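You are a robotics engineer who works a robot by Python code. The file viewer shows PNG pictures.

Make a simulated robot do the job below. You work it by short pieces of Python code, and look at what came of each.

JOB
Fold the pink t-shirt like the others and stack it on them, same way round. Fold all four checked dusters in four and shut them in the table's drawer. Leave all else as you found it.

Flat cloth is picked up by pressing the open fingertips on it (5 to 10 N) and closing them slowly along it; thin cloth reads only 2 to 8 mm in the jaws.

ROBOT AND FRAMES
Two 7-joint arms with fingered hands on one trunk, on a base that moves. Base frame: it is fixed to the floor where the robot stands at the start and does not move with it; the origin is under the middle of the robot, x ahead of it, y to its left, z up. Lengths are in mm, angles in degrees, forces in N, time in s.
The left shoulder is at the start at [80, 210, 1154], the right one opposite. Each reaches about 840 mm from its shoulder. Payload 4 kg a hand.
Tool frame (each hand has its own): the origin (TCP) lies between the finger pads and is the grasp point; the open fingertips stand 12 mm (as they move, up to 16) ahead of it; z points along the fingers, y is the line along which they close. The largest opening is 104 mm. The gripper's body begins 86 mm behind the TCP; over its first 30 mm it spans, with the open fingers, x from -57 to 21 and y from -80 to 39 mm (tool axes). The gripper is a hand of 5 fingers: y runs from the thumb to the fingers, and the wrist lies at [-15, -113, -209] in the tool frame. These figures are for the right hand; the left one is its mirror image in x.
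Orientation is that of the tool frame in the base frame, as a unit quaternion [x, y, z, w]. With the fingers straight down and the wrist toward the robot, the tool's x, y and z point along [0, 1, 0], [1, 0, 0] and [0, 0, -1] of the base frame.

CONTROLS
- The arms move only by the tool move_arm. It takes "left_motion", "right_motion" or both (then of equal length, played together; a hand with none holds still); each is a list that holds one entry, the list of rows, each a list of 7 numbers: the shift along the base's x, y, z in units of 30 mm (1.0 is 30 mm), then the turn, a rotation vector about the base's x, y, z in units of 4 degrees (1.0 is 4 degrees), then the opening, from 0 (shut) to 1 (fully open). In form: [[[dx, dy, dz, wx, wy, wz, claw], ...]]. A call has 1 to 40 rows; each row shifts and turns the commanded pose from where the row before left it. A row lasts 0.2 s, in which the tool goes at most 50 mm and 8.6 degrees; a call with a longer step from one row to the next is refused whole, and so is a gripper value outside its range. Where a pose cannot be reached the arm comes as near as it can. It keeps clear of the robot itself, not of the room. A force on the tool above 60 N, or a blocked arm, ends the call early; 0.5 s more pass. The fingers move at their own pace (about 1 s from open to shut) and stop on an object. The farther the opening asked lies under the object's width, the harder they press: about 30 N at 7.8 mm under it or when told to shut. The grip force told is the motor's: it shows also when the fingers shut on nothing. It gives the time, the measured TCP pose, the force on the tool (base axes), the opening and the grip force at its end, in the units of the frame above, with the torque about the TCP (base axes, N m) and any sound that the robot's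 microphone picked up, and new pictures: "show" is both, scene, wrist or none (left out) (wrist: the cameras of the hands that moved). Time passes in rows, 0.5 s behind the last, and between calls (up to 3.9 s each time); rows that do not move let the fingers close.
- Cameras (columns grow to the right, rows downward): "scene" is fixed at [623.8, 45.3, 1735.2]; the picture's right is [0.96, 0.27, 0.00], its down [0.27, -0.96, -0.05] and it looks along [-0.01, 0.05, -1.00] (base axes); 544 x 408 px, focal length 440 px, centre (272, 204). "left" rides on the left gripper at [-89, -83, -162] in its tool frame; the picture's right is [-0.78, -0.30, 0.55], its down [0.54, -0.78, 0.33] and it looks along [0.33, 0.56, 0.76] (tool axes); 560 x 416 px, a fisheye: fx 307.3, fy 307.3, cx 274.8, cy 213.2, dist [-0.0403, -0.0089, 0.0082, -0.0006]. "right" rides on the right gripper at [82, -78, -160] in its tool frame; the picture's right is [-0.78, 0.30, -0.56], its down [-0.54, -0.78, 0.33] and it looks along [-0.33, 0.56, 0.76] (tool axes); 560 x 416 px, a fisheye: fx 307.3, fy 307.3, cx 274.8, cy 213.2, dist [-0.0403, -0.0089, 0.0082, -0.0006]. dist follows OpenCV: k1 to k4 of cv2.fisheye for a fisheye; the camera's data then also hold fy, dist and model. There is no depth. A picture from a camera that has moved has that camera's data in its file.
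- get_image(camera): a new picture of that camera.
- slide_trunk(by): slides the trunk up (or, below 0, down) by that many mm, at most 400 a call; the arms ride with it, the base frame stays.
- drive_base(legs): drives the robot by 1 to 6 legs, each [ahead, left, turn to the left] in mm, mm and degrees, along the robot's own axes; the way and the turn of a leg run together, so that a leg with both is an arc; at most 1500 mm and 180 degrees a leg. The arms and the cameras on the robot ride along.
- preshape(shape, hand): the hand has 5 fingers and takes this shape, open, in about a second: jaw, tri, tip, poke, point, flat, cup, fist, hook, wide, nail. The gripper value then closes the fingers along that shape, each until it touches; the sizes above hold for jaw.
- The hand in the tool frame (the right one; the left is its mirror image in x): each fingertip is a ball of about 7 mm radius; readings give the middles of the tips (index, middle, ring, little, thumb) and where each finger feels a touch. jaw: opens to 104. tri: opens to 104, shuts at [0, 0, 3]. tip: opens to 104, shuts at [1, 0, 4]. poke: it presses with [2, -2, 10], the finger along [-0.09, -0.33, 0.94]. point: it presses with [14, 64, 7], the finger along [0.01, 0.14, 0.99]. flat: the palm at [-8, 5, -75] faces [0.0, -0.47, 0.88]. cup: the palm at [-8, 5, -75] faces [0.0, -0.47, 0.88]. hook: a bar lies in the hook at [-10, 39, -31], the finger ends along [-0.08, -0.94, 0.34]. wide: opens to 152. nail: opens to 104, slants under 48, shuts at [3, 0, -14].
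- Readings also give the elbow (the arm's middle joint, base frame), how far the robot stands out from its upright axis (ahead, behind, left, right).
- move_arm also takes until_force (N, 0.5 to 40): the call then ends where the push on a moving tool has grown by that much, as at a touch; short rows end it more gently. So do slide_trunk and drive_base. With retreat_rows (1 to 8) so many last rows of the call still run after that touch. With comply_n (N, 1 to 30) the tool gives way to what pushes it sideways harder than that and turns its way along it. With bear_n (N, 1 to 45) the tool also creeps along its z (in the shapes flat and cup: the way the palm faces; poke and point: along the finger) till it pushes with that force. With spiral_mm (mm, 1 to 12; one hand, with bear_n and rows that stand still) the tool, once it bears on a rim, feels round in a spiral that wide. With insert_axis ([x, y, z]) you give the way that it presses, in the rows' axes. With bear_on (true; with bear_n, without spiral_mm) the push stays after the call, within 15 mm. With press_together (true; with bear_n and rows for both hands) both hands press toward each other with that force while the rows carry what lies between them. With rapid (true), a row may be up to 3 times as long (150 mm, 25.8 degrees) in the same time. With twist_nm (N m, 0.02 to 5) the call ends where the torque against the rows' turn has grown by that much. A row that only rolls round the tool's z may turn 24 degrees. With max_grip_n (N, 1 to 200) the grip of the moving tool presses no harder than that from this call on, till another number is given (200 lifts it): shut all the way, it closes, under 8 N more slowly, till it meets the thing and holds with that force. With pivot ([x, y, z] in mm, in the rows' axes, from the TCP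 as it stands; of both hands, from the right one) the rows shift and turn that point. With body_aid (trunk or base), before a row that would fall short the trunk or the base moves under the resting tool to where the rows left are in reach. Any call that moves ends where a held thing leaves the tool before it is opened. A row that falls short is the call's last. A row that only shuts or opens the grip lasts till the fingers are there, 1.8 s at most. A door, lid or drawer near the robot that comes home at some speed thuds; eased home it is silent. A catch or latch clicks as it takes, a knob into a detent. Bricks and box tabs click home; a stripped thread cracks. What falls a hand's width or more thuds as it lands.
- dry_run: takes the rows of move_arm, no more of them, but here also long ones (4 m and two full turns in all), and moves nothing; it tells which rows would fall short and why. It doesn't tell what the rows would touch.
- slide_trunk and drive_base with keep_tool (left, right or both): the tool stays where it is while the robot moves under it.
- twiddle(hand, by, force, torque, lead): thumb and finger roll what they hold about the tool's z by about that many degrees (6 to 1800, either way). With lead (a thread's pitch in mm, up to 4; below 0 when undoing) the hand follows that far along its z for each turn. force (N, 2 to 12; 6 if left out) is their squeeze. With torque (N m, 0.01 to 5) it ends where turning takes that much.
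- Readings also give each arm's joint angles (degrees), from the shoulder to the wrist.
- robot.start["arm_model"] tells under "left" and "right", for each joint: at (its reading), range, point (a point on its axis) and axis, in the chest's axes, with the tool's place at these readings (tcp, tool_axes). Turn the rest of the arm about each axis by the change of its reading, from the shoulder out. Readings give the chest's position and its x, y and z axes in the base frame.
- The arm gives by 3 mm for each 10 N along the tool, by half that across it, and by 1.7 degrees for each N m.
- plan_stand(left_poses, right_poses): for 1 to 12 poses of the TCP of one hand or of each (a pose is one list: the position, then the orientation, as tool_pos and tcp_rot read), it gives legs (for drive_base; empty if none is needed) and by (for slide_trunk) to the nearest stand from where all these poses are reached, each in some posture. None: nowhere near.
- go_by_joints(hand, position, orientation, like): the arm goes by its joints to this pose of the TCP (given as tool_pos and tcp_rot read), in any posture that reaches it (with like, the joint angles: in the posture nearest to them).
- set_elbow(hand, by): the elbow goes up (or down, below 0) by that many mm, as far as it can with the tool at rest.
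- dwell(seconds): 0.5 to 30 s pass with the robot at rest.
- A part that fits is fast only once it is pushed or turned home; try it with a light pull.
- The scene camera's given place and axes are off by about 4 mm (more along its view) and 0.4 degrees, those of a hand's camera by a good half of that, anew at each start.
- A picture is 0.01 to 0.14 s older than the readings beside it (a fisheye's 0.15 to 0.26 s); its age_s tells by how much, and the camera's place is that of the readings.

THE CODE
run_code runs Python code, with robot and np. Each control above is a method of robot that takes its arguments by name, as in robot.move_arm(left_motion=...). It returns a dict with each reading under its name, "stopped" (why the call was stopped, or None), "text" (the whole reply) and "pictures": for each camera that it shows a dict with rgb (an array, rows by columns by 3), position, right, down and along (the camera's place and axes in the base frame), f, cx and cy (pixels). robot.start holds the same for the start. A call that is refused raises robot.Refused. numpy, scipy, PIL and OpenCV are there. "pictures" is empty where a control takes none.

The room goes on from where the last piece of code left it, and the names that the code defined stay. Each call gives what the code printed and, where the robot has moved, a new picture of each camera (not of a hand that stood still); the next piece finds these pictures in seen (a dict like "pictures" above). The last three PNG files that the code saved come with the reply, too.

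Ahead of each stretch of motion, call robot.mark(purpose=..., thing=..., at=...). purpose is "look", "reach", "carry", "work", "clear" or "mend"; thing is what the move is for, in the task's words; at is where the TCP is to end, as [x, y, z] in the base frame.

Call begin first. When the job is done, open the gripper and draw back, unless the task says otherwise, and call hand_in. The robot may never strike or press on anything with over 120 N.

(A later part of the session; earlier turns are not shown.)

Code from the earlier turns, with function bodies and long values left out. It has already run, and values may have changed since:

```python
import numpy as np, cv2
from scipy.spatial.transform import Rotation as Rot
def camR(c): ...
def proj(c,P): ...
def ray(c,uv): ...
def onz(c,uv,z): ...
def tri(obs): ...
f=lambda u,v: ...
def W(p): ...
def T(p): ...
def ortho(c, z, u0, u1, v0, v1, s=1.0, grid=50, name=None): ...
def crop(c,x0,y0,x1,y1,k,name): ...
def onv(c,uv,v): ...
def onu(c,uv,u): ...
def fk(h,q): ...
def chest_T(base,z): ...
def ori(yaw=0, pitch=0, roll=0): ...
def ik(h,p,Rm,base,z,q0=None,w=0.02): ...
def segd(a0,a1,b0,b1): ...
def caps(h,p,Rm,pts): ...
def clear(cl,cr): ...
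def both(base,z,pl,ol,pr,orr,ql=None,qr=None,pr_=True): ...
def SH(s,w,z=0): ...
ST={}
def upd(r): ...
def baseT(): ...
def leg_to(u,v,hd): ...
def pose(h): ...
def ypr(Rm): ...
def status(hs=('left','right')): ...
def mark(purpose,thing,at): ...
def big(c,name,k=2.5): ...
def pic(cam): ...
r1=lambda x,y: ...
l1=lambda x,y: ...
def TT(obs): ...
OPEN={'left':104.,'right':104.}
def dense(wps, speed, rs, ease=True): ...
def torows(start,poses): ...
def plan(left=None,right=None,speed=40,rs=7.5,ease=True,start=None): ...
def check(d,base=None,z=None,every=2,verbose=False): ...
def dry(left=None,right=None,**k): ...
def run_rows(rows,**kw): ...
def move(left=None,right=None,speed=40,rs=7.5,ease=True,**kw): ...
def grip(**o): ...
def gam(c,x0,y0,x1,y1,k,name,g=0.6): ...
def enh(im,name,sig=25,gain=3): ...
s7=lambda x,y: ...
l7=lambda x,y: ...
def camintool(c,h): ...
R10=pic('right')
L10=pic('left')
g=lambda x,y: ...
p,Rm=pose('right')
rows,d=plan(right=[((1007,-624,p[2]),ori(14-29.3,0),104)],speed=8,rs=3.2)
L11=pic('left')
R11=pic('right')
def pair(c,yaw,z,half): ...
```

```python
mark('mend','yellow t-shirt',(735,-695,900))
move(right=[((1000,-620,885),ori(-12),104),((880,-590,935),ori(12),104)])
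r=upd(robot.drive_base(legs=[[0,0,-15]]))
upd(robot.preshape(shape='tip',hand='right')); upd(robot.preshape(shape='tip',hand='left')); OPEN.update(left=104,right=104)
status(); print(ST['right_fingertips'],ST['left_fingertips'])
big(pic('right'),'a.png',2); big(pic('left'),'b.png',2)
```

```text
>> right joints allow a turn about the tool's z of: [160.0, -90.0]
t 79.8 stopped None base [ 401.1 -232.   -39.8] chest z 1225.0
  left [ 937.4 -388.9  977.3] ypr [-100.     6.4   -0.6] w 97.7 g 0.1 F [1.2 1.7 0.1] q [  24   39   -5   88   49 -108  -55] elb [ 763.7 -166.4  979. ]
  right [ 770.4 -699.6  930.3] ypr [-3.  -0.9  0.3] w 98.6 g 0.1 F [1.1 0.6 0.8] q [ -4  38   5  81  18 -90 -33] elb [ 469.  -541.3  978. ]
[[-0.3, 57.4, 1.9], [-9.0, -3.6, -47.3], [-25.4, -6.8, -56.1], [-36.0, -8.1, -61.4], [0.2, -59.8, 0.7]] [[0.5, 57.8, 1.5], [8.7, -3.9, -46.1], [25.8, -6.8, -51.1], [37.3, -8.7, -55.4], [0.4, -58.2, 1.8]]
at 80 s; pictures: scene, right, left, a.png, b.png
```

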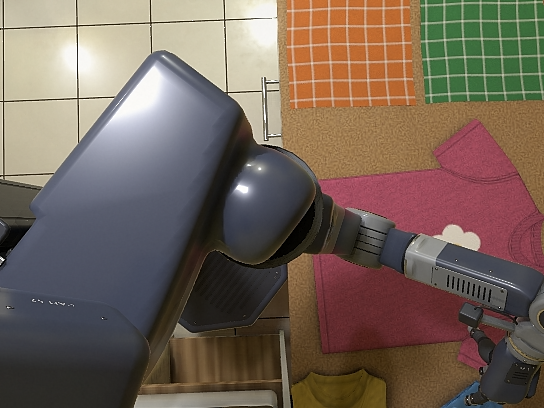

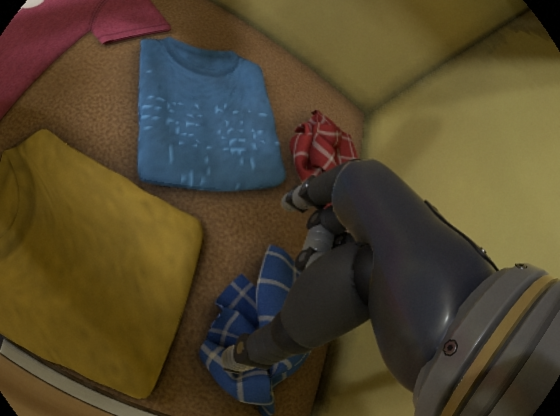

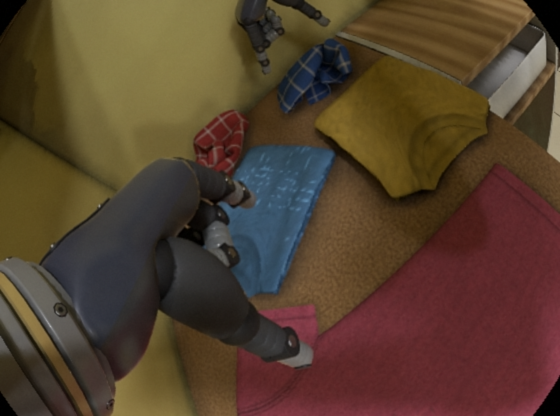

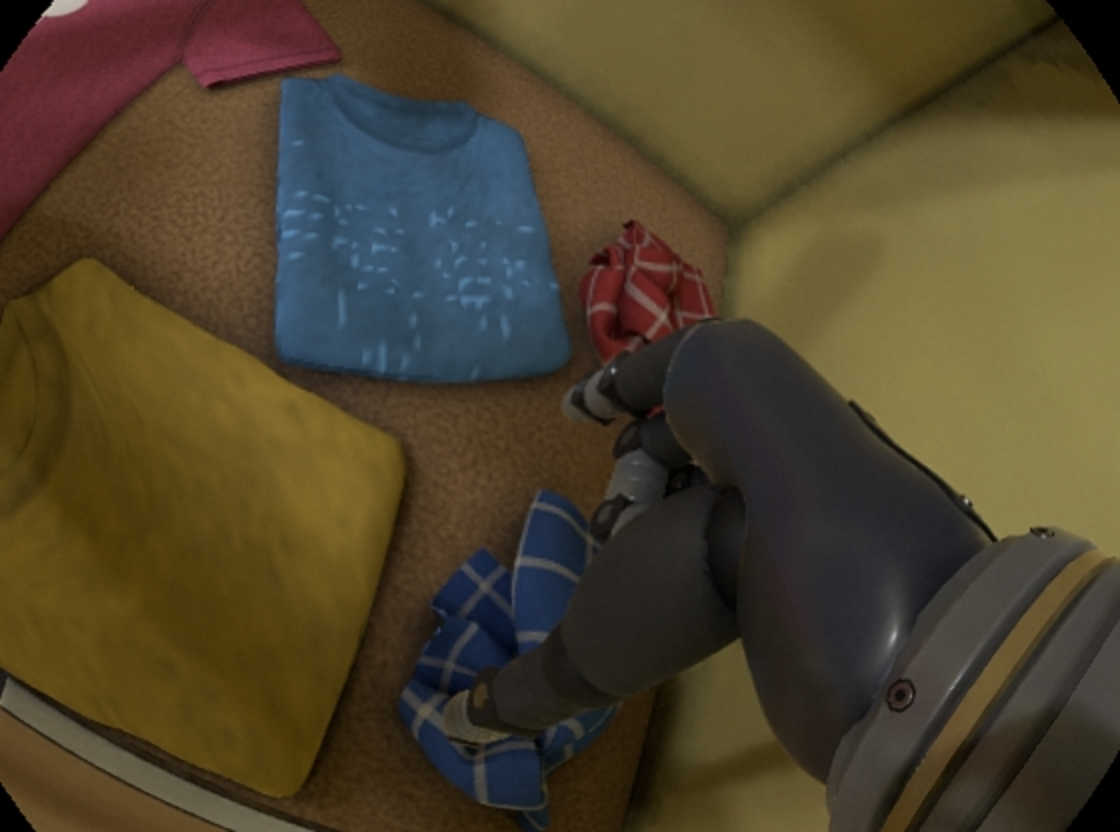

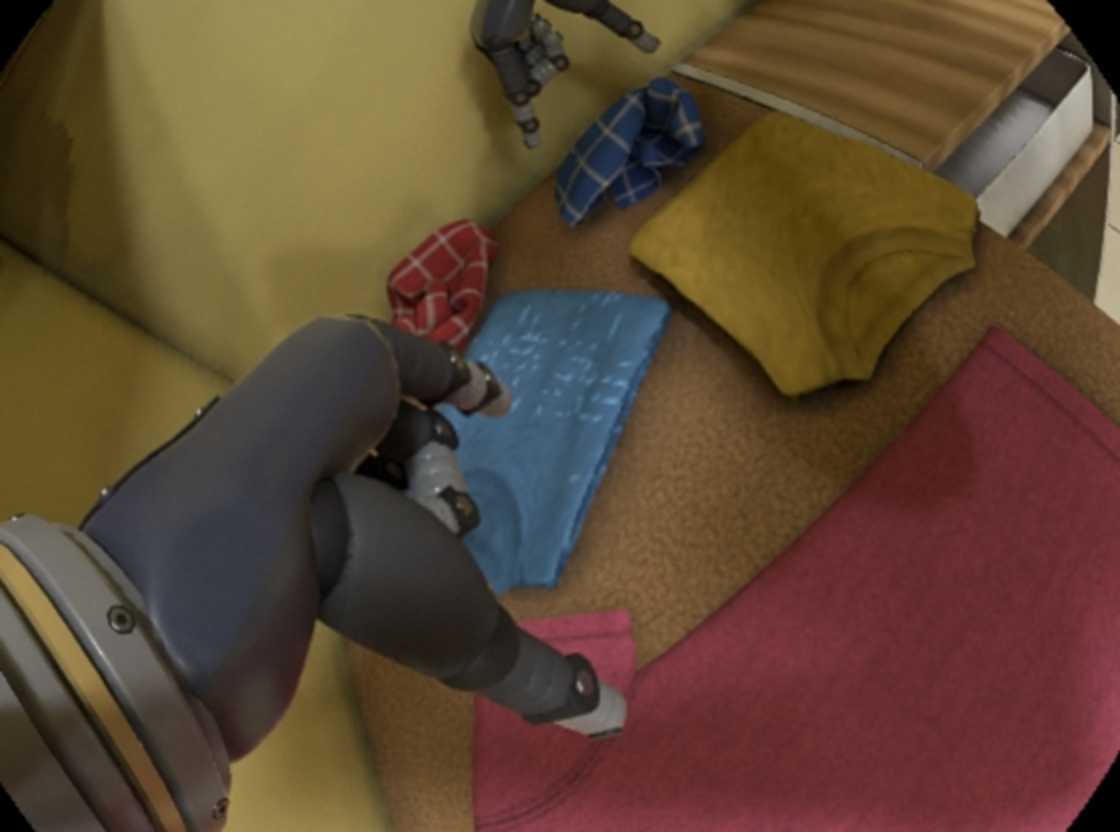

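```python
wl=[((830,-415,915),ori(-50,2),80),((735,-424,850),ori(0),80)]
wr=[((755,-698,895),ori(0),90),((738,-697,850),ori(2),90)]
rows,d=plan(left=wl,right=wr); check(d)
mark('mend','yellow t-shirt',(735,-430,813))
run_rows(rows); status(); print(ST['right_fingertips'],ST['left_fingertips'])
R12=pic('right'); L12=pic('left')
ortho(R12,812,600,900,-760,-380,3,name='a.png'); ortho(L12,812,600,900,-760,-380,3,name='b.png');
```

```text
rows 15 clear (62, ('cam', 'cam'), 14) {'left': {'err': 0, 'elbz': 925, 'umax': 1012, 'vmin': -531, 'wristtop': 1228, 'q': [-17, 9, -31, 105, -34, -107, 75]}, 'right': {'err': 0, 'elbz': 952, 'umax': 824, 'vmin': -768, 'wristtop': 1199, 'q': [-2, 28, 6, 79, 23, -81, -45]}}
  >> left joints allow a turn about the tool's z of: [290.0, -10.0] | right joints allow a turn about the tool's z of: [180.0, -100.0]
t 83.7 stopped None base [ 401.1 -232.   -39.8] chest z 1225.0
  left [ 733.7 -423.9  850.4] ypr [0.2 0.  0.2] w 83.2 g 0.0 F [ 2.2  3.2 -0.7] q [ -18    9  -31  105  -35 -108   76] elb [ 621.1 -139.5  926. ]
  right [ 737.1 -697.6  849.8] ypr [ 1.7 -0.1  0.1] w 93.4 g 0.0 F [0.6 2.8 1.8] q [ -2  28   6  80  23 -81 -44] elb [ 425.4 -516.8  950. ]
[[0.1, 48.6, 5.5], [-9.0, -3.6, -47.3], [-24.9, -7.9, -54.8], [-37.7, -7.5, -61.7], [0.5, -52.5, 3.1]] [[-0.5, 46.8, 4.0], [8.9, -4.2, -48.6], [24.5, -6.7, -55.3], [35.7, -8.1, -61.3], [0.1, -47.8, 3.0]]
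at 84 s; pictures: scene, right, left, a.png, b.png
```

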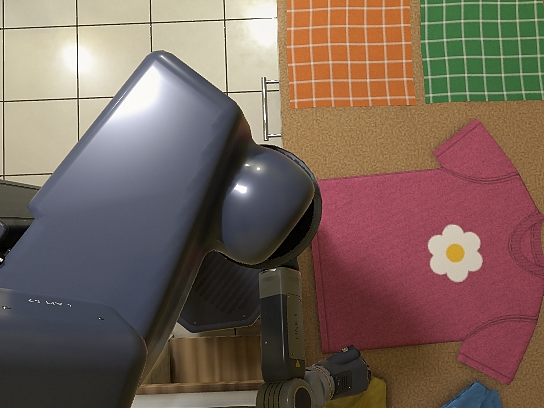

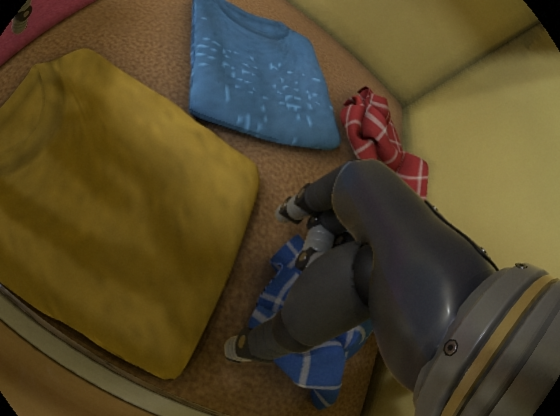

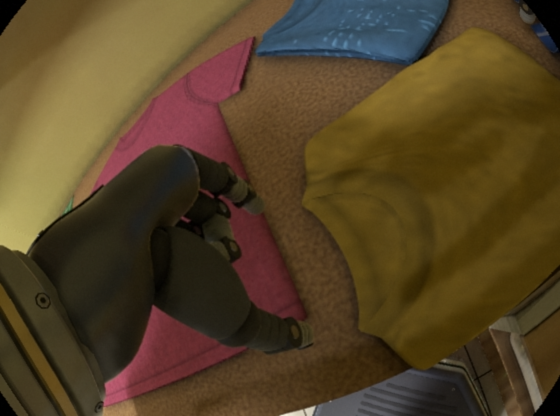

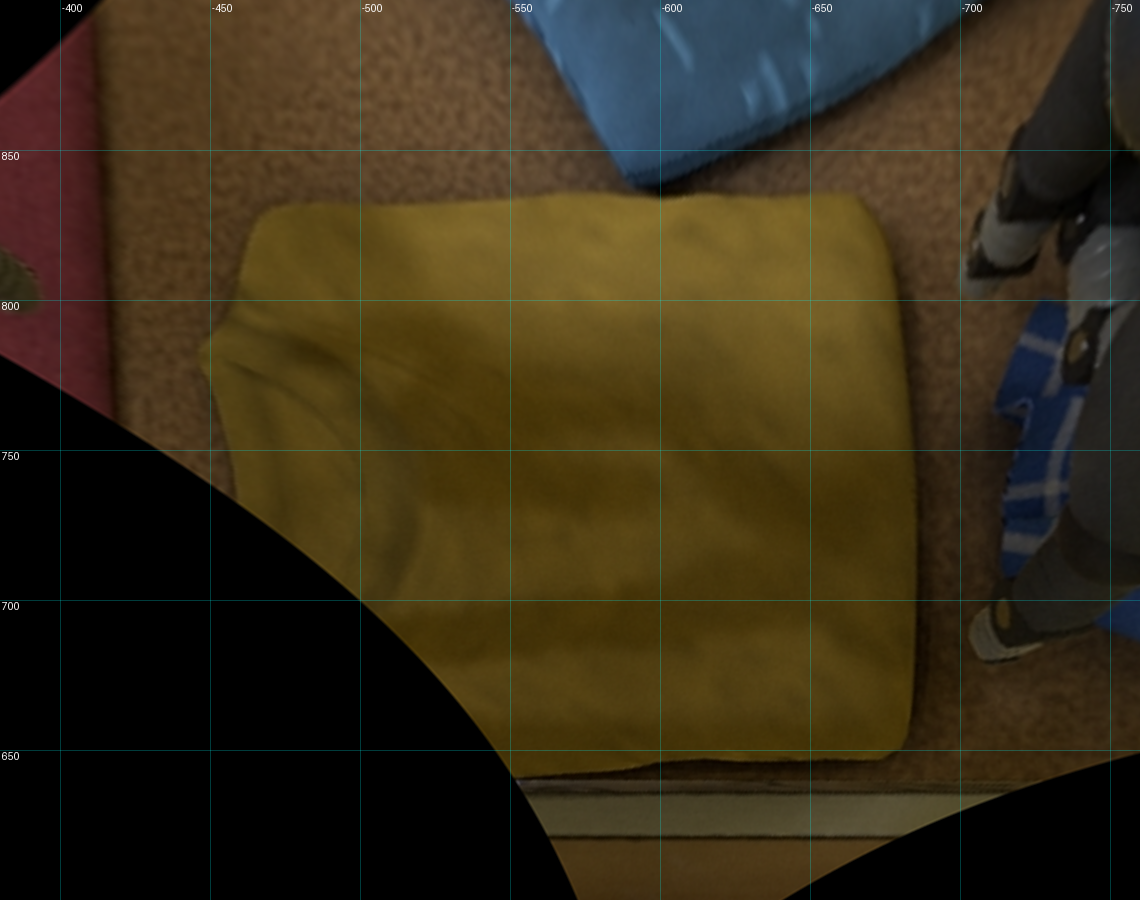

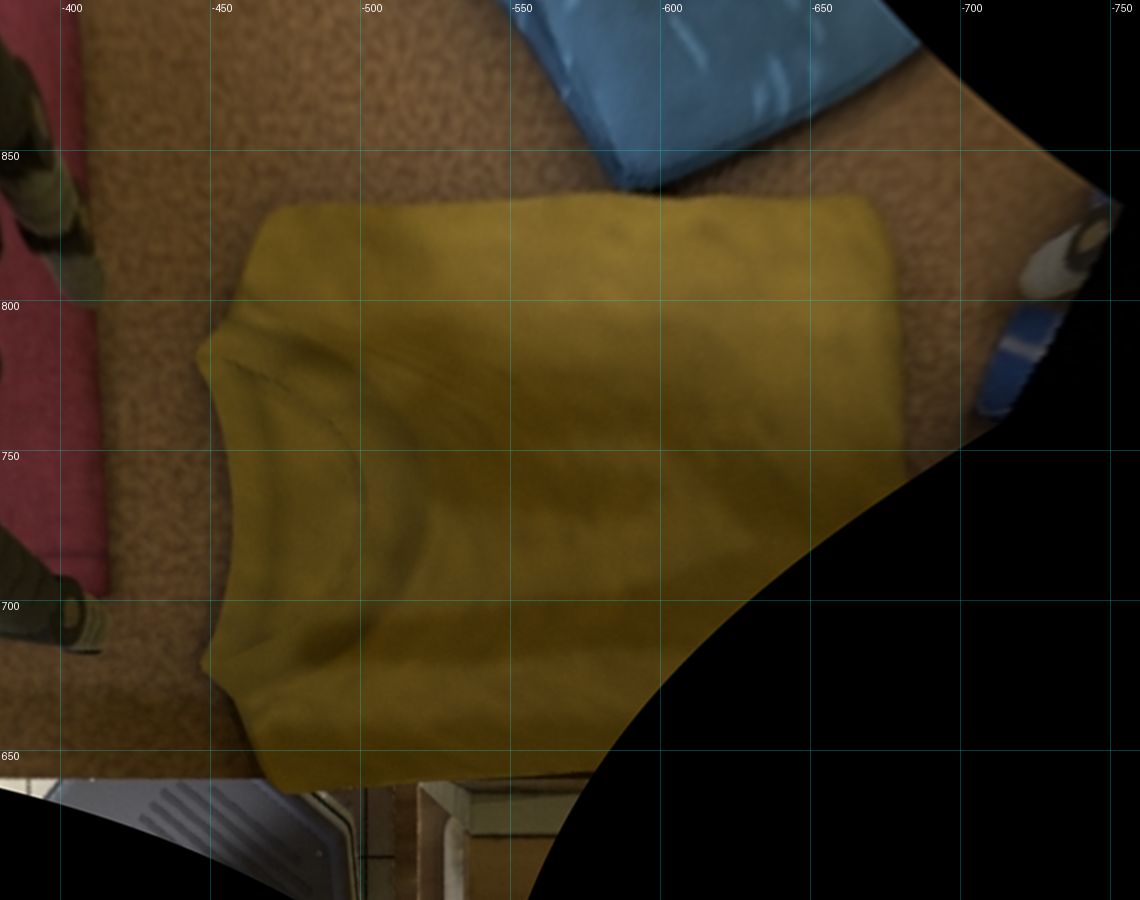

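```python
move(left=[((732,-432,822),ori(0),60)],right=[((738,-697,822),ori(2),90)],speed=15)
r=move(left=[((732,-432,806),ori(0),60)],right=[((738,-697,806),ori(2),90)],speed=2.5,ease=False,until_force=5)
status(); print(ST['right_fingertips'],ST['left_fingertips']); print([l for l in r['text'].split('\n') if 'touch' in l])
```

```text
>> left joints allow a turn about the tool's z of: [290.0, -20.0] | right joints allow a turn about the tool's z of: [170.0, -90.0]
  >> left joints allow a turn about the tool's z of: [280.0, -20.0] | right joints allow a turn about the tool's z of: [170.0, -90.0] | stopped in row 7 (left hand): the force on the tool changed by as much as was asked; the commanded pose now lies on the row's line, as far along as the tool got
t 86.7 stopped stopped in row 7 (left hand): the force on the tool changed by as much as was asked; the commanded pose now lies on the row's line, as far along as the tool got base [ 401.1 -232.   -39.8] chest z 1225.0
  left [ 733.  -432.1  810.7] ypr [0.2 0.2 0.1] w 62.4 g 0.0 F [-0.9  0.7  2.3] q [ -18    7  -31   99  -34 -101   81] elb [ 616.2 -131.7  925. ]
  right [ 738.5 -698.4  813.1] ypr [ 2.2  0.4 -0.4] w 87.5 g 12.7 F [-0.4  1.5  4.9] q [ -1  25   6  76  24 -75 -48] elb [ 416.8 -510.9  946. ]
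[[0.1, 35.5, 7.5], [-9.5, -4.0, -53.4], [-25.0, -7.3, -61.4], [-36.0, -7.9, -66.9], [0.1, -37.2, 4.7]] [[-0.5, 36.5, 4.8], [8.6, -4.2, -46.9], [24.5, -6.7, -55.3], [37.4, -8.4, -61.0], [0.2, -37.8, 3.2]]
['left_touch: [[-2.0, 40.2, 9.7], -, -, -, -]', 'right_touch: [[4.1, 39.8, 12.5], -, -, -, [3.3, -43.2, 13.3]]']
at 87 s; pictures: scene, right, left
```

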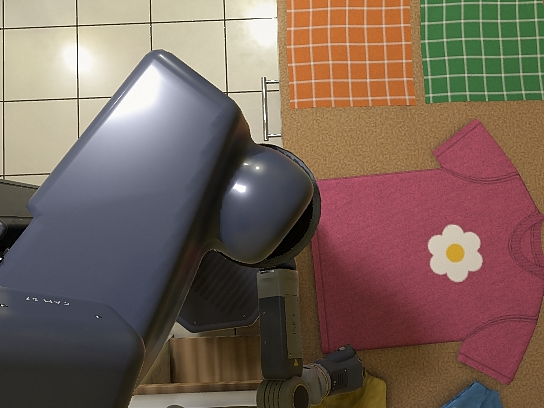

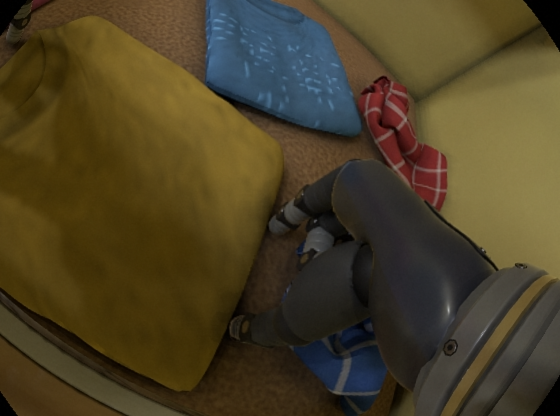

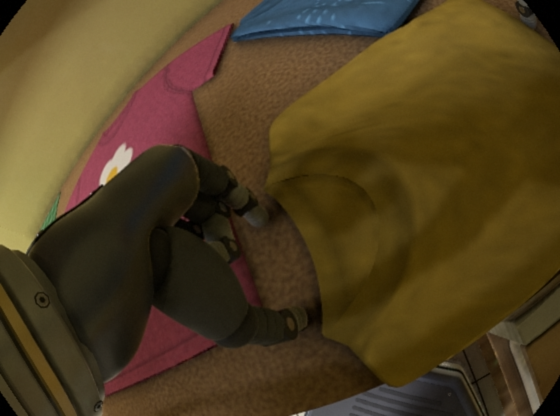

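```python
ZT=799.
def rel(h,d,o=None,n=1,w=(0,0,0)):
    o=OPEN[h] if o is None else o
    return [[float(x) for x in np.r_[W(d)/30/n,W(w)/4/n,np.clip(o/104.,0,1)]] for i in range(n)]
def touch(): print('  touch',{h:ST.get(h+'_touch') for h in ('left','right')})
def upd(r):
    for h in ('left','right'): ST.pop(h+'_touch',None)
    for k_,v in r.items():
        if k_ not in ('pictures','text'): ST[k_]=v
    return r
run_rows({'left':rel('left',(0,0,3),68)+rel('left',(0,-8,0),68,3),'right':rel('right',(0,0,5),104)+rel('right',(0,5,0),104,3)})
status(); touch(); print(ST['right_fingertips'],ST['left_fingertips'])
pl,_=pose('left'); pr,_=pose('right'); piv=[float(x) for x in W((pl-pr)/2)]
r=run_rows({'left':rel('left',(0,0,0),68,8),'right':rel('right',(0,0,0),104,8)},bear_n=6,press_together=True,pivot=piv)
status(); touch(); print(ST['right_fingertips'],ST['left_fingertips'])
```

```text
>> left joints allow a turn about the tool's z of: [280.0, -20.0] | right joints allow a turn about the tool's z of: [170.0, -90.0]
t 88.0 stopped None base [ 401.1 -232.   -39.8] chest z 1225.0
  left [ 732.8 -438.6  812.6] ypr [-0.2 -0.1 -0.1] w 69.6 g 0.1 F [-0.9  4.1 -0.4] q [ -19    8  -31   98  -34 -102   81] elb [ 618.8 -136.7  926. ]
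  right [ 737.4 -693.7  815. ] ypr [ 2.2  0.3 -0.4] w 90.9 g 0.0 F [ 0.5 -3.8 -0.9] q [ -2  25   6  77  24 -75 -47] elb [ 414.5 -508.   944. ]
  touch {'left': [[-4.8, 43.2, -1.6], None, None, None, [-5.9, -43.1, 1.5]], 'right': [[5.9, 57.5, 4.2], None, None, None, [4.5, -58.3, 0.9]]}
[[-2.0, 58.1, 1.9], [-8.6, -3.7, -46.8], [-24.7, -7.0, -56.7], [-37.2, -7.8, -62.2], [-2.5, -59.5, 0.8]] [[1.7, 41.5, 3.3], [8.6, -4.2, -46.9], [24.5, -6.7, -55.3], [37.4, -8.4, -61.0], [0.7, -41.7, 2.6]]
  >> left joints allow a turn about the tool's z of: [280.0, -20.0] | right joints allow a turn about the tool's z of: [140.0, -90.0]
t 90.3 stopped None base [ 401.1 -232.   -39.8] chest z 1225.0
  left [ 732.5 -443.2  812.7] ypr [-0.1 -0.1 -0.1] w 65.0 g 0.1 F [-0.6  2.4 -1.6] q [ -19    9  -31   97  -33 -102   81] elb [ 621.4 -141.7  926. ]
  right [ 737.5 -689.2  814.7] ypr [ 2.4  0.4 -0.3] w 95.3 g 0.0 F [ 0.4 -2.7 -1. ] q [ -2  24   6  78  24 -75 -47] elb [ 412.9 -506.5  943. ]
  touch {'left': [[-4.5, 40.7, 0.4], None, None, None, [-6.3, -39.6, 0.6]], 'right': [[6.9, 59.3, 4.0], None, None, None, [7.4, -56.4, 0.4]]}
[[-0.3, 59.4, 2.1], [-8.6, -3.7, -46.8], [-24.7, -7.0, -56.7], [-37.2, -7.8, -62.2], [1.1, -57.3, 1.1]] [[0.6, 40.9, 4.6], [8.5, -3.8, -49.4], [25.0, -6.9, -57.2], [35.2, -7.4, -63.0], [0.3, -40.6, 2.9]]
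at 90 s; pictures: scene, right, left
```

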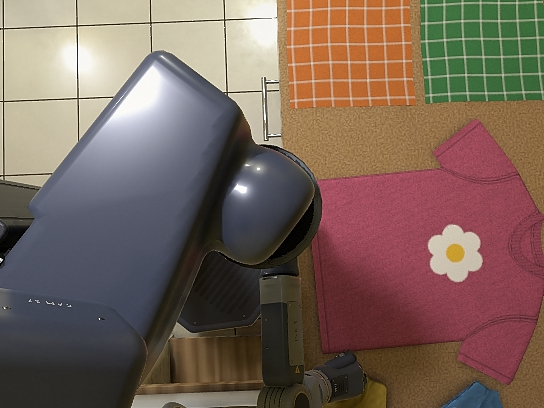

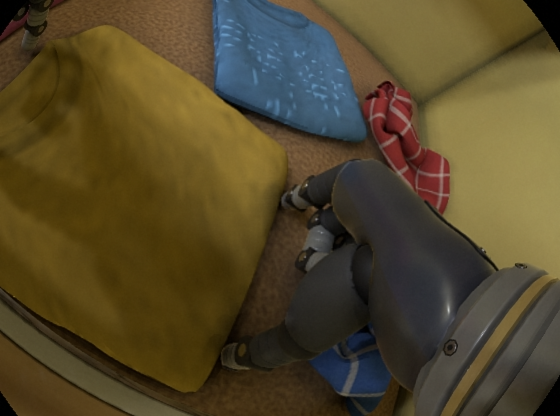

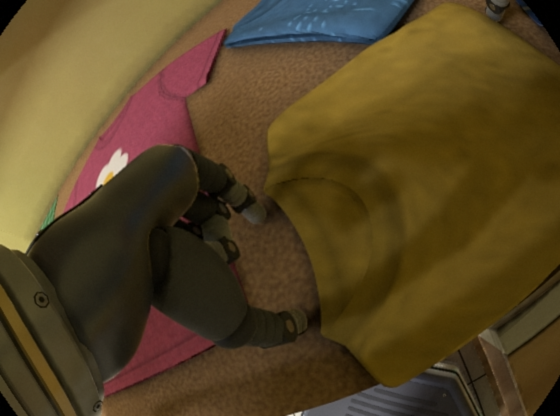

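```python
mark('mend','yellow t-shirt',(984,-608,836))
def pivot(): 
    pl,_=pose('left'); pr,_=pose('right'); return [float(x) for x in W((pl-pr)/2)]
def pairrows(steps):
    return {h:[[float(x) for x in np.r_[W(d)/30,W((0,0,w))/4,OPEN[h]/104.]] for d,w in steps] for h in ('left','right')}
r=run_rows(pairrows([((0,0,0),0)]*2+[((0,0,4),0),((0,0,7),0),((0,0,10),0),((0,0,12),0),((0,0,10),0),((0,0,7),0)]),bear_n=7,press_together=True,pivot=pivot())
status(); touch()
```

```text
>> left joints allow a turn about the tool's z of: [280.0, -10.0] | right joints allow a turn about the tool's z of: [150.0, -120.0]
t 92.3 stopped None base [ 401.1 -232.   -39.8] chest z 1225.0
  left [ 732.7 -449.3  862.5] ypr [ 0.  -0.1 -0.1] w 65.8 g 1.0 F [-0.5  3.9 -0.5] q [ -20   15  -30  102  -32 -111   77] elb [ 636.2 -167.5  931. ]
  right [ 737.9 -684.3  864.4] ypr [ 2.3  0.3 -0.4] w 93.8 g 0.0 F [-1.7 -2.7 -0.4] q [ -2  27   5  84  23 -83 -42] elb [ 423.4 -513.   948. ]
  touch {'left': [[-4.1, 42.1, 0.1], None, None, None, [-5.8, -40.6, 0.5]], 'right': [[6.3, 59.8, 3.7], None, None, None, [6.0, -54.8, 2.3]]}
at 92 s; pictures: scene, right, left
```

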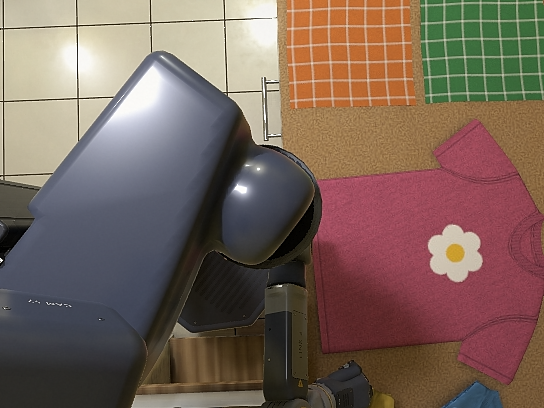

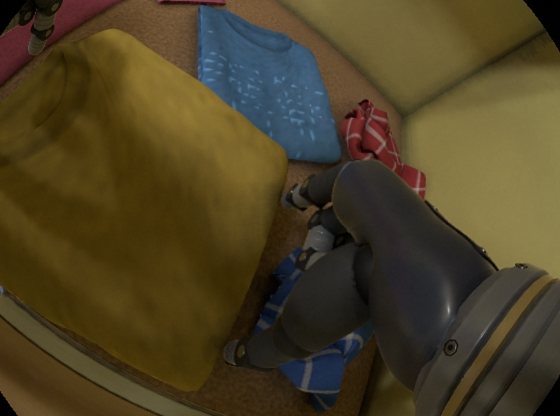

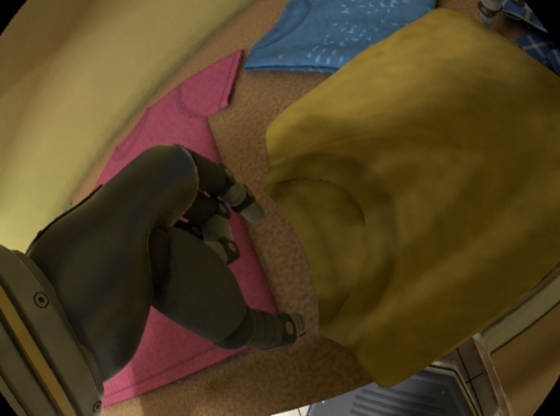

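```python
def rigid_rows(path):
    # path: list of (centre shift (3), yaw deg) cumulative, about the middle of the two TCPs
    pl,Rl=pose('left'); pr,Rr=pose('right'); c=(pl+pr)/2; d={'left':[],'right':[]}
    for s,a in path:
        Q=Rot.from_euler('z',a,degrees=True).as_matrix()
        d['left'].append((c+s+Q@(pl-c),Q@Rl,OPEN['left'])); d['right'].append((c+s+Q@(pr-c),Q@Rr,OPEN['right']))
    return {'left':torows((pl,Rl),d['left']),'right':torows((pr,Rr),d['right'])},d
sm=lambda t:t*t*(3-2*t)
pl,_=pose('left'); pr,_=pose('right'); c=(pl+pr)/2+np.array([1.5,0,0]); D=np.array([984,-608,c[2]])-c
N=22; path=[(D*sm(i/N),-58.4*sm(np.clip((i/N-0.1)/0.9,0,1))) for i in range(1,N+1)]
rows,d=rigid_rows(path); check(d)
run_rows(rows); status(); touch()
R13=pic('right'); L13=pic('left'); big(R13,'a.png',2); big(L13,'b.png',2)
```

```text
rows 22 clear (23, ('cam', 'cam'), 0) {'left': {'err': 0, 'elbz': 931, 'umax': 1144, 'vmin': -590, 'wristtop': 1132, 'q': [8, 58, -15, 32, 26, -55, -23]}, 'right': {'err': 0, 'elbz': 951, 'umax': 934, 'vmin': -758, 'wristtop': 1133, 'q': [-25, 48, 3, 50, -26, -70, 41]}}
  >> left joints allow a turn about the tool's z of: [20.0, -70.0] | right joints allow a turn about the tool's z of: [40.0, -100.0]
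t 99.2 stopped None base [ 401.1 -232.   -39.8] chest z 1225.0
  left [1082.  -544.6  862.7] ypr [-58.8  -0.1  -0.3] w 66.5 g 0.0 F [-0.6 -1.4 -1.2] q [  8  57 -14  35  26 -57 -23] elb [ 806.3 -243.1 1046. ]
  right [ 884.3 -669.6  865.1] ypr [-56.4   0.2  -0.1] w 88.5 g 0.0 F [-1.4  2.6 -0.5] q [-25  47   3  53 -26 -71  41] elb [ 526.  -494.5 1004. ]
  touch {'left': [None, None, None, None, [-7.5, -41.5, -0.3]], 'right': [None, None, None, None, [8.7, -54.6, 4.0]]}
at 99 s; pictures: scene, right, left, a.png, b.png
```

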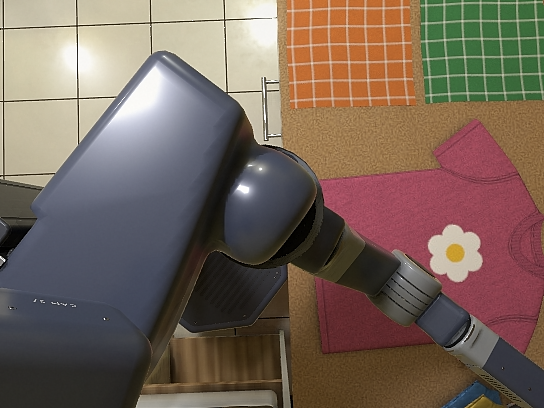

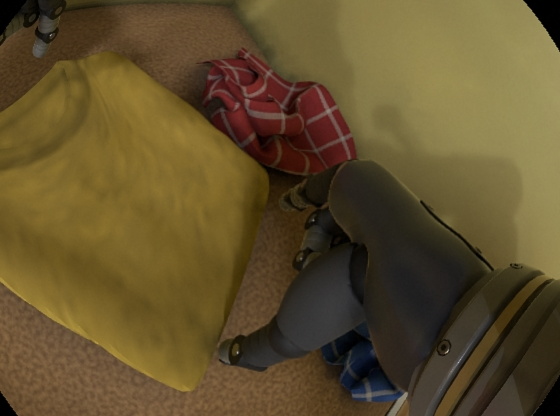

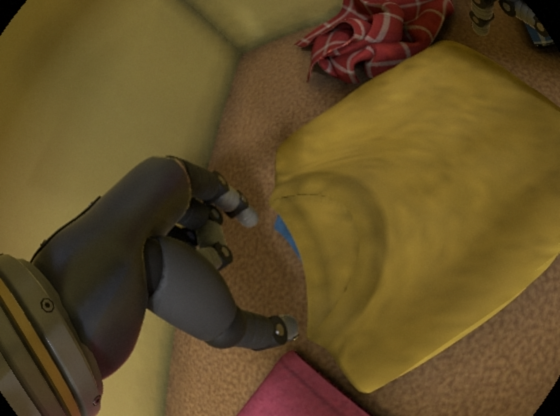

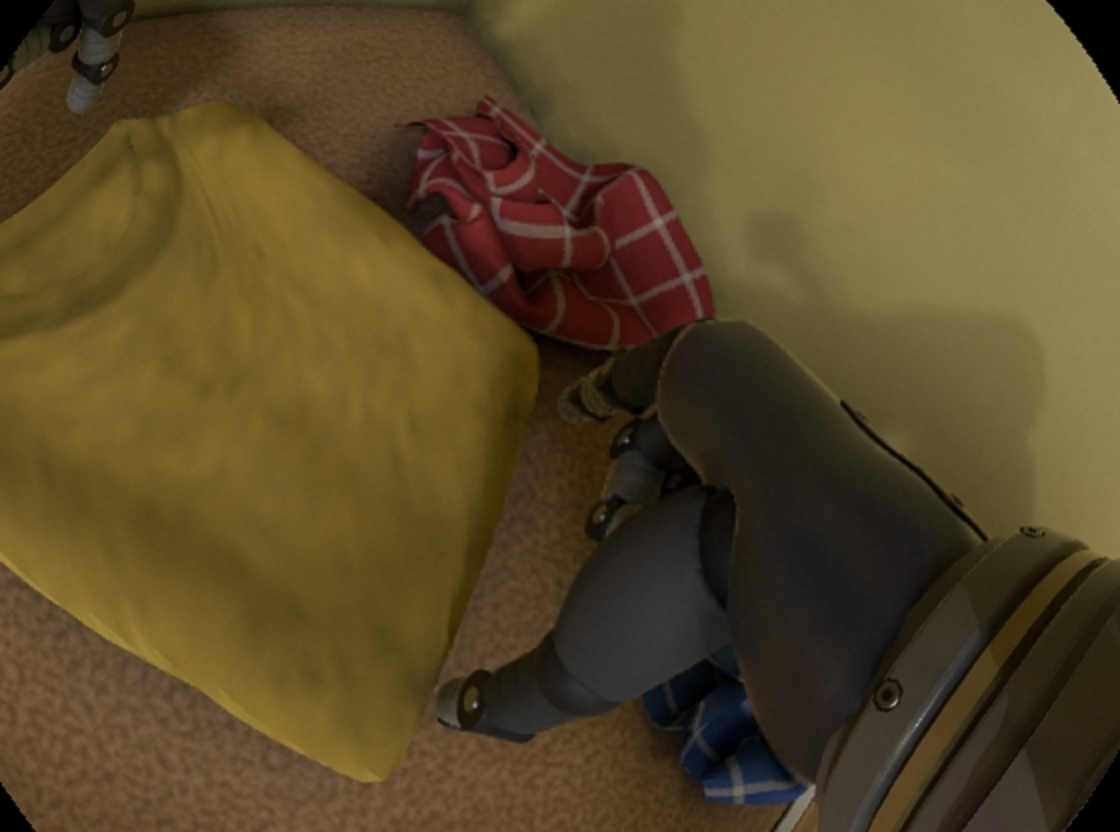

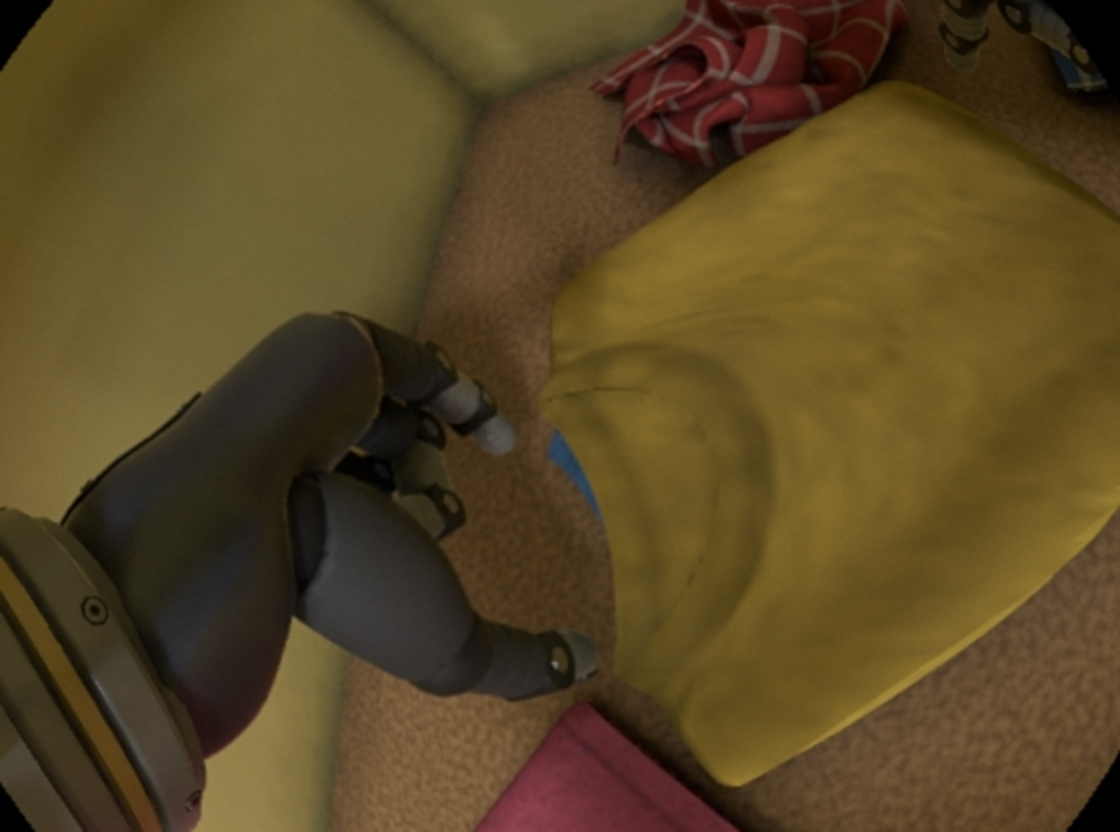

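```python
e=np.array([np.cos(np.radians(33.3)),np.sin(np.radians(33.3)),0])
run_rows({'left':rel('left',(0,0,-29),None,5)+rel('left',e*14,None,3),'right':rel('right',(0,0,-29),None,5)+rel('right',-e*16,None,3)})
status(); touch()
R13=pic('right'); L13=pic('left')
ortho(R13,835,780,1180,-830,-430,2.5,name='a.png'); ortho(L13,835,780,1180,-830,-430,2.5,name='b.png');
```

```text
>> left joints allow a turn about the tool's z of: [10.0, -70.0] | right joints allow a turn about the tool's z of: [50.0, -100.0]
t 103.3 stopped None base [ 401.1 -232.   -39.8] chest z 1225.0
  left [1093.8 -537.4  833.7] ypr [-58.6  -0.1  -0.5] w 69.0 g 0.0 F [-1.5 -0.8  0. ] q [  8  58 -13  27  28 -51 -28] elb [ 808.8 -245.  1051. ]
  right [ 870.9 -678.5  835.3] ypr [-56.4   0.2  -0.1] w 97.4 g 0.0 F [-0.3  1.7 -1.3] q [-24  43   3  53 -26 -67  42] elb [ 512.1 -495.3  992. ]
  touch {'left': None, 'right': None}
at 103 s; pictures: scene, right, left, a.png, b.png
```

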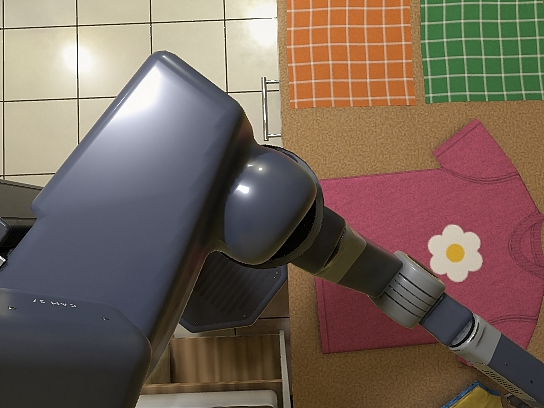

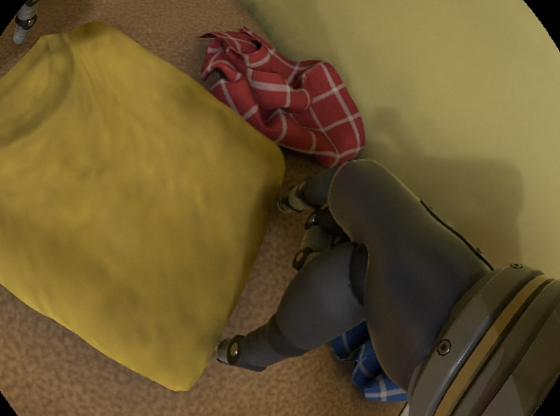

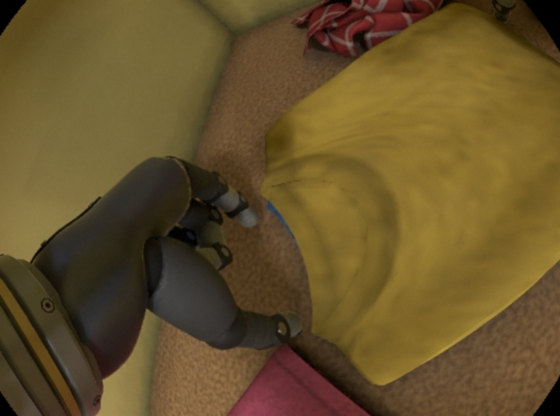

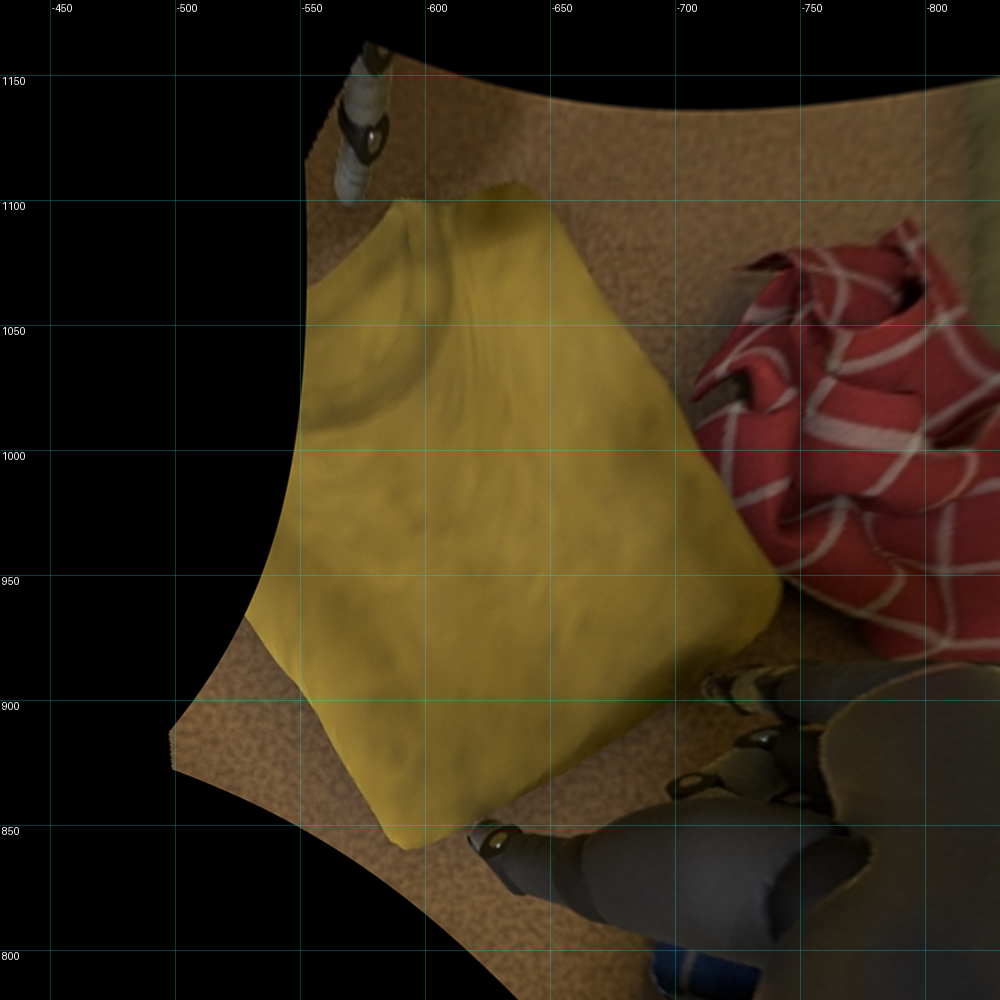

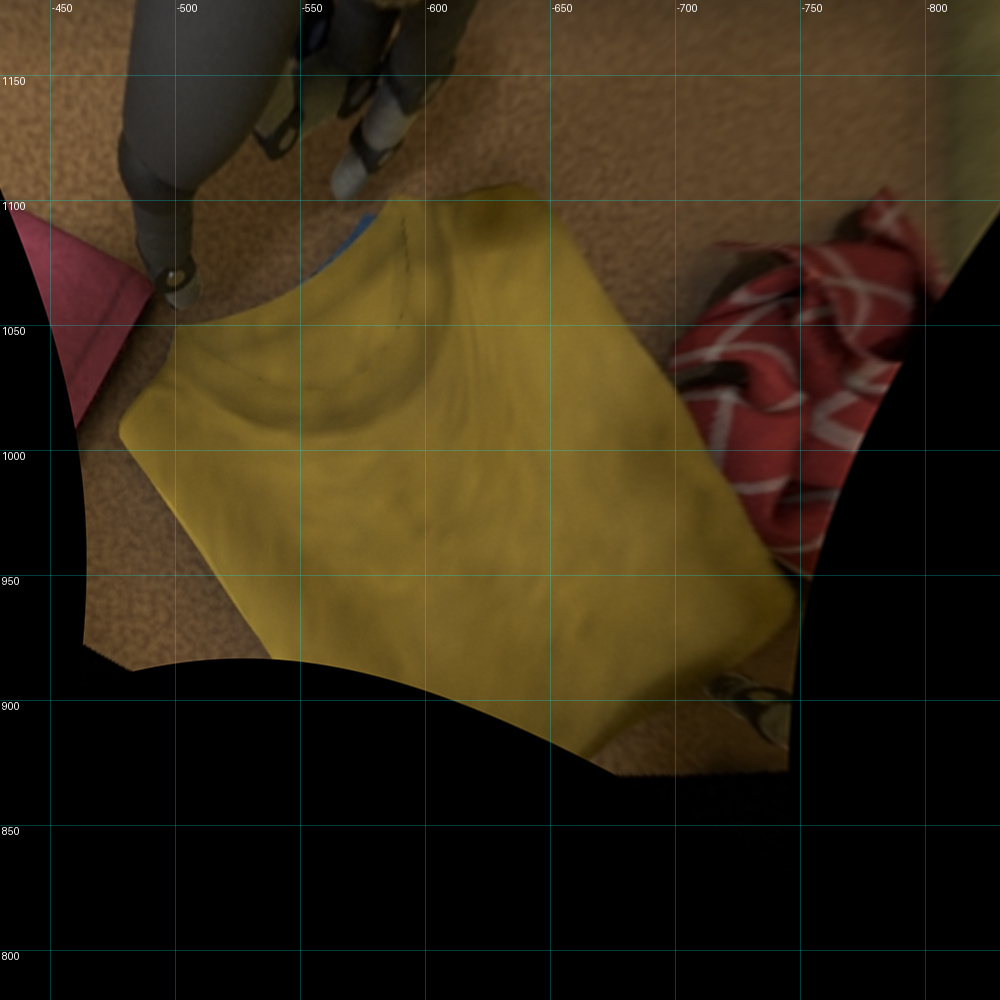

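```python
def stackpose(c,yaw,gapl=0,gapr=0):
    a=np.radians(yaw); e=np.array([np.cos(a),np.sin(a),0]); n=np.array([-np.sin(a),np.cos(a),0]); c=np.r_[c,0.]
    return (c+45*e+(107+gapl)*n+[0,0,813],ori(yaw-85,35)),(c-(123+gapr)*e+[0,0,816],ori(yaw-90))
(pl,ol),(pr,orr)=stackpose((982,-607),33.3,14,9)
wl=[((1090,-525,885),ori(-58,8),50),((1000,-470,880),ori(-54,28),6),(pl,ol,6)]
wr=[(pr+[0,0,14],orr,104),(pr+[0,0,6],orr,104),(pr,orr,104)]
rows,d=plan(left=wl,right=wr,speed=30); check(d)
W2=[stackpose(np.array([982,-607])+(np.array([1025,-634])-[982,-607])*t_,33.3-28.9*t_) for t_ in (0,0.33,0.66,1)]
rows2,d2=plan(left=[w[0] for w in W2],right=[w[1] for w in W2],speed=8,rs=3,start={'left':(pl,ol),'right':(pr,orr)}); check(d2)
mark('mend','stack of folded t-shirts',W2[-1][1][0])
run_rows(rows); status(); touch(); print(ST['left_fingertips'])
```

```text
rows 10 clear (56, ('cam', 'cam'), 0) {'left': {'err': 0, 'elbz': 925, 'umax': 1156, 'vmin': -578, 'wristtop': 1129, 'q': [15, 4, -14, 81, 44, -18, -46]}, 'right': {'err': 0, 'elbz': 997, 'umax': 922, 'vmin': -741, 'wristtop': 1103, 'q': [-23, 44, 3, 47, -27, -63, 44]}}
rows 16 clear (86, ('hand', 'cam'), 2) {'left': {'err': 0, 'elbz': 925, 'umax': 1117, 'vmin': -551, 'wristtop': 979, 'q': [19, 45, -8, 27, 87, -53, -101]}, 'right': {'err': 0, 'elbz': 999, 'umax': 1003, 'vmin': -739, 'wristtop': 1085, 'q': [-31, 66, 1, 9, -39, -70, 89]}}
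  >> left joints allow a turn about the tool's z of: [280.0, 0.0] | right joints allow a turn about the tool's z of: [40.0, -90.0]
t 105.8 stopped None base [ 401.1 -232.   -39.8] chest z 1225.8
  left [ 952.5 -479.9  814.1] ypr [-51.6  34.8   0.4] w 5.0 g 0.1 F [-0.8 -0.1  2.5] q [ 17   3 -16  83  41 -18 -43] elb [ 596.4 -114.8  925. ]
  right [ 871.1 -680.2  818. ] ypr [-56.5   0.3   0. ] w 99.4 g 0.0 F [-1.8 -0.4  2. ] q [-23  43   3  50 -26 -64  43] elb [ 510.9 -495.9  993. ]
  touch {'left': [None, None, None, None, [-3.0, -10.6, 12.0]], 'right': [[9.1, 50.8, -12.9], None, None, None, [9.1, -50.9, -16.9]]}
[[-0.3, 9.4, 4.2], [8.7, -3.9, -46.9], [24.6, -6.9, -55.5], [37.0, -8.0, -61.5], [0.6, -8.5, 0.9]]
at 106 s; pictures: scene, right, left
```

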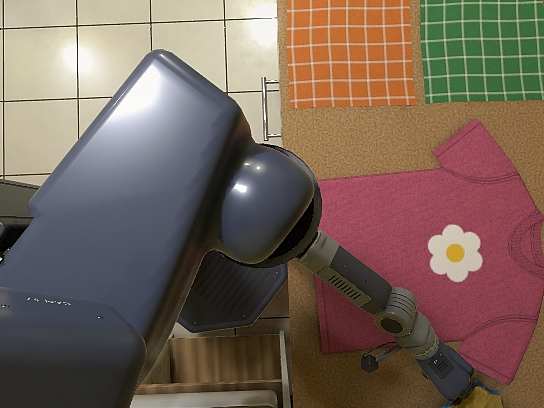

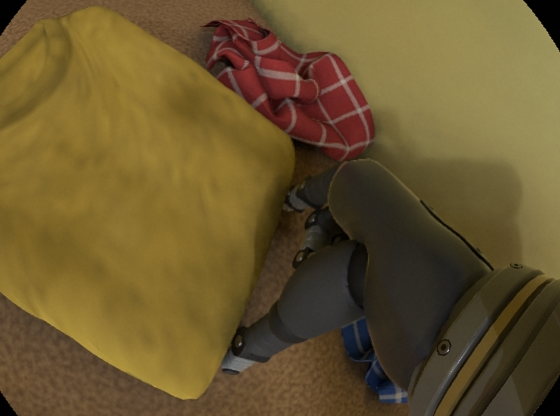

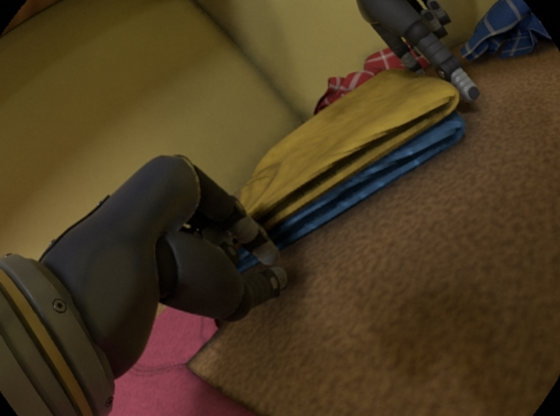

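```python
W2=[stackpose(np.array([982,-607])+(np.array([1025,-634])-[982,-607])*t_,33.3-28.9*t_,0,2) for t_ in (0,0.33,0.66,1)]
wl=[(w[0][0]+[0,0,4],ori(-52-16*i/3,35),6) for i,w in enumerate(W2)]
wr=[(w[1][0]+[0,0,1],w[1][1],104) for w in W2]
rows,d=plan(left=wl,right=wr,speed=8,rs=3); check(d)
run_rows(rows); status(); touch()
R14=pic('right'); L14=pic('left')
ortho(R14,835,820,1220,-830,-430,2.5,name='a.png'); big(L14,'b.png',2)
```

```text
rows 17 clear (83, ('hand', 'cam'), 14) {'left': {'err': 0, 'elbz': 926, 'umax': 1111, 'vmin': -549, 'wristtop': 983, 'q': [20, 34, -14, 44, 85, -37, -87]}, 'right': {'err': 0, 'elbz': 998, 'umax': 1001, 'vmin': -740, 'wristtop': 1086, 'q': [-31, 65, 1, 11, -39, -71, 88]}}
  >> left joints allow a turn about the tool's z of: [50.0, -20.0] | right joints allow a turn about the tool's z of: [0.0, -120.0]
t 109.7 stopped None base [ 401.1 -232.   -39.8] chest z 1225.7
  left [1061.8 -524.1  817.1] ypr [-67.7  35.2  -0.5] w 4.3 g 0.0 F [-3.1  0.3  2.8] q [ 21  33 -16  46  85 -36 -85] elb [ 739.  -164.8  964. ]
  right [ 901.2 -642.7  815. ] ypr [-85.8   0.   -0.4] w 91.6 g 0.0 F [-0.   0.9 -0.8] q [-31  63   2  15 -40 -72  87] elb [ 583.4 -482.5 1071. ]
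  touch {'left': [None, None, None, None, [-4.5, -14.1, 11.5]], 'right': [None, None, None, None, [6.4, -58.9, 0.7]]}
at 110 s; pictures: scene, right, left, a.png, b.png
```

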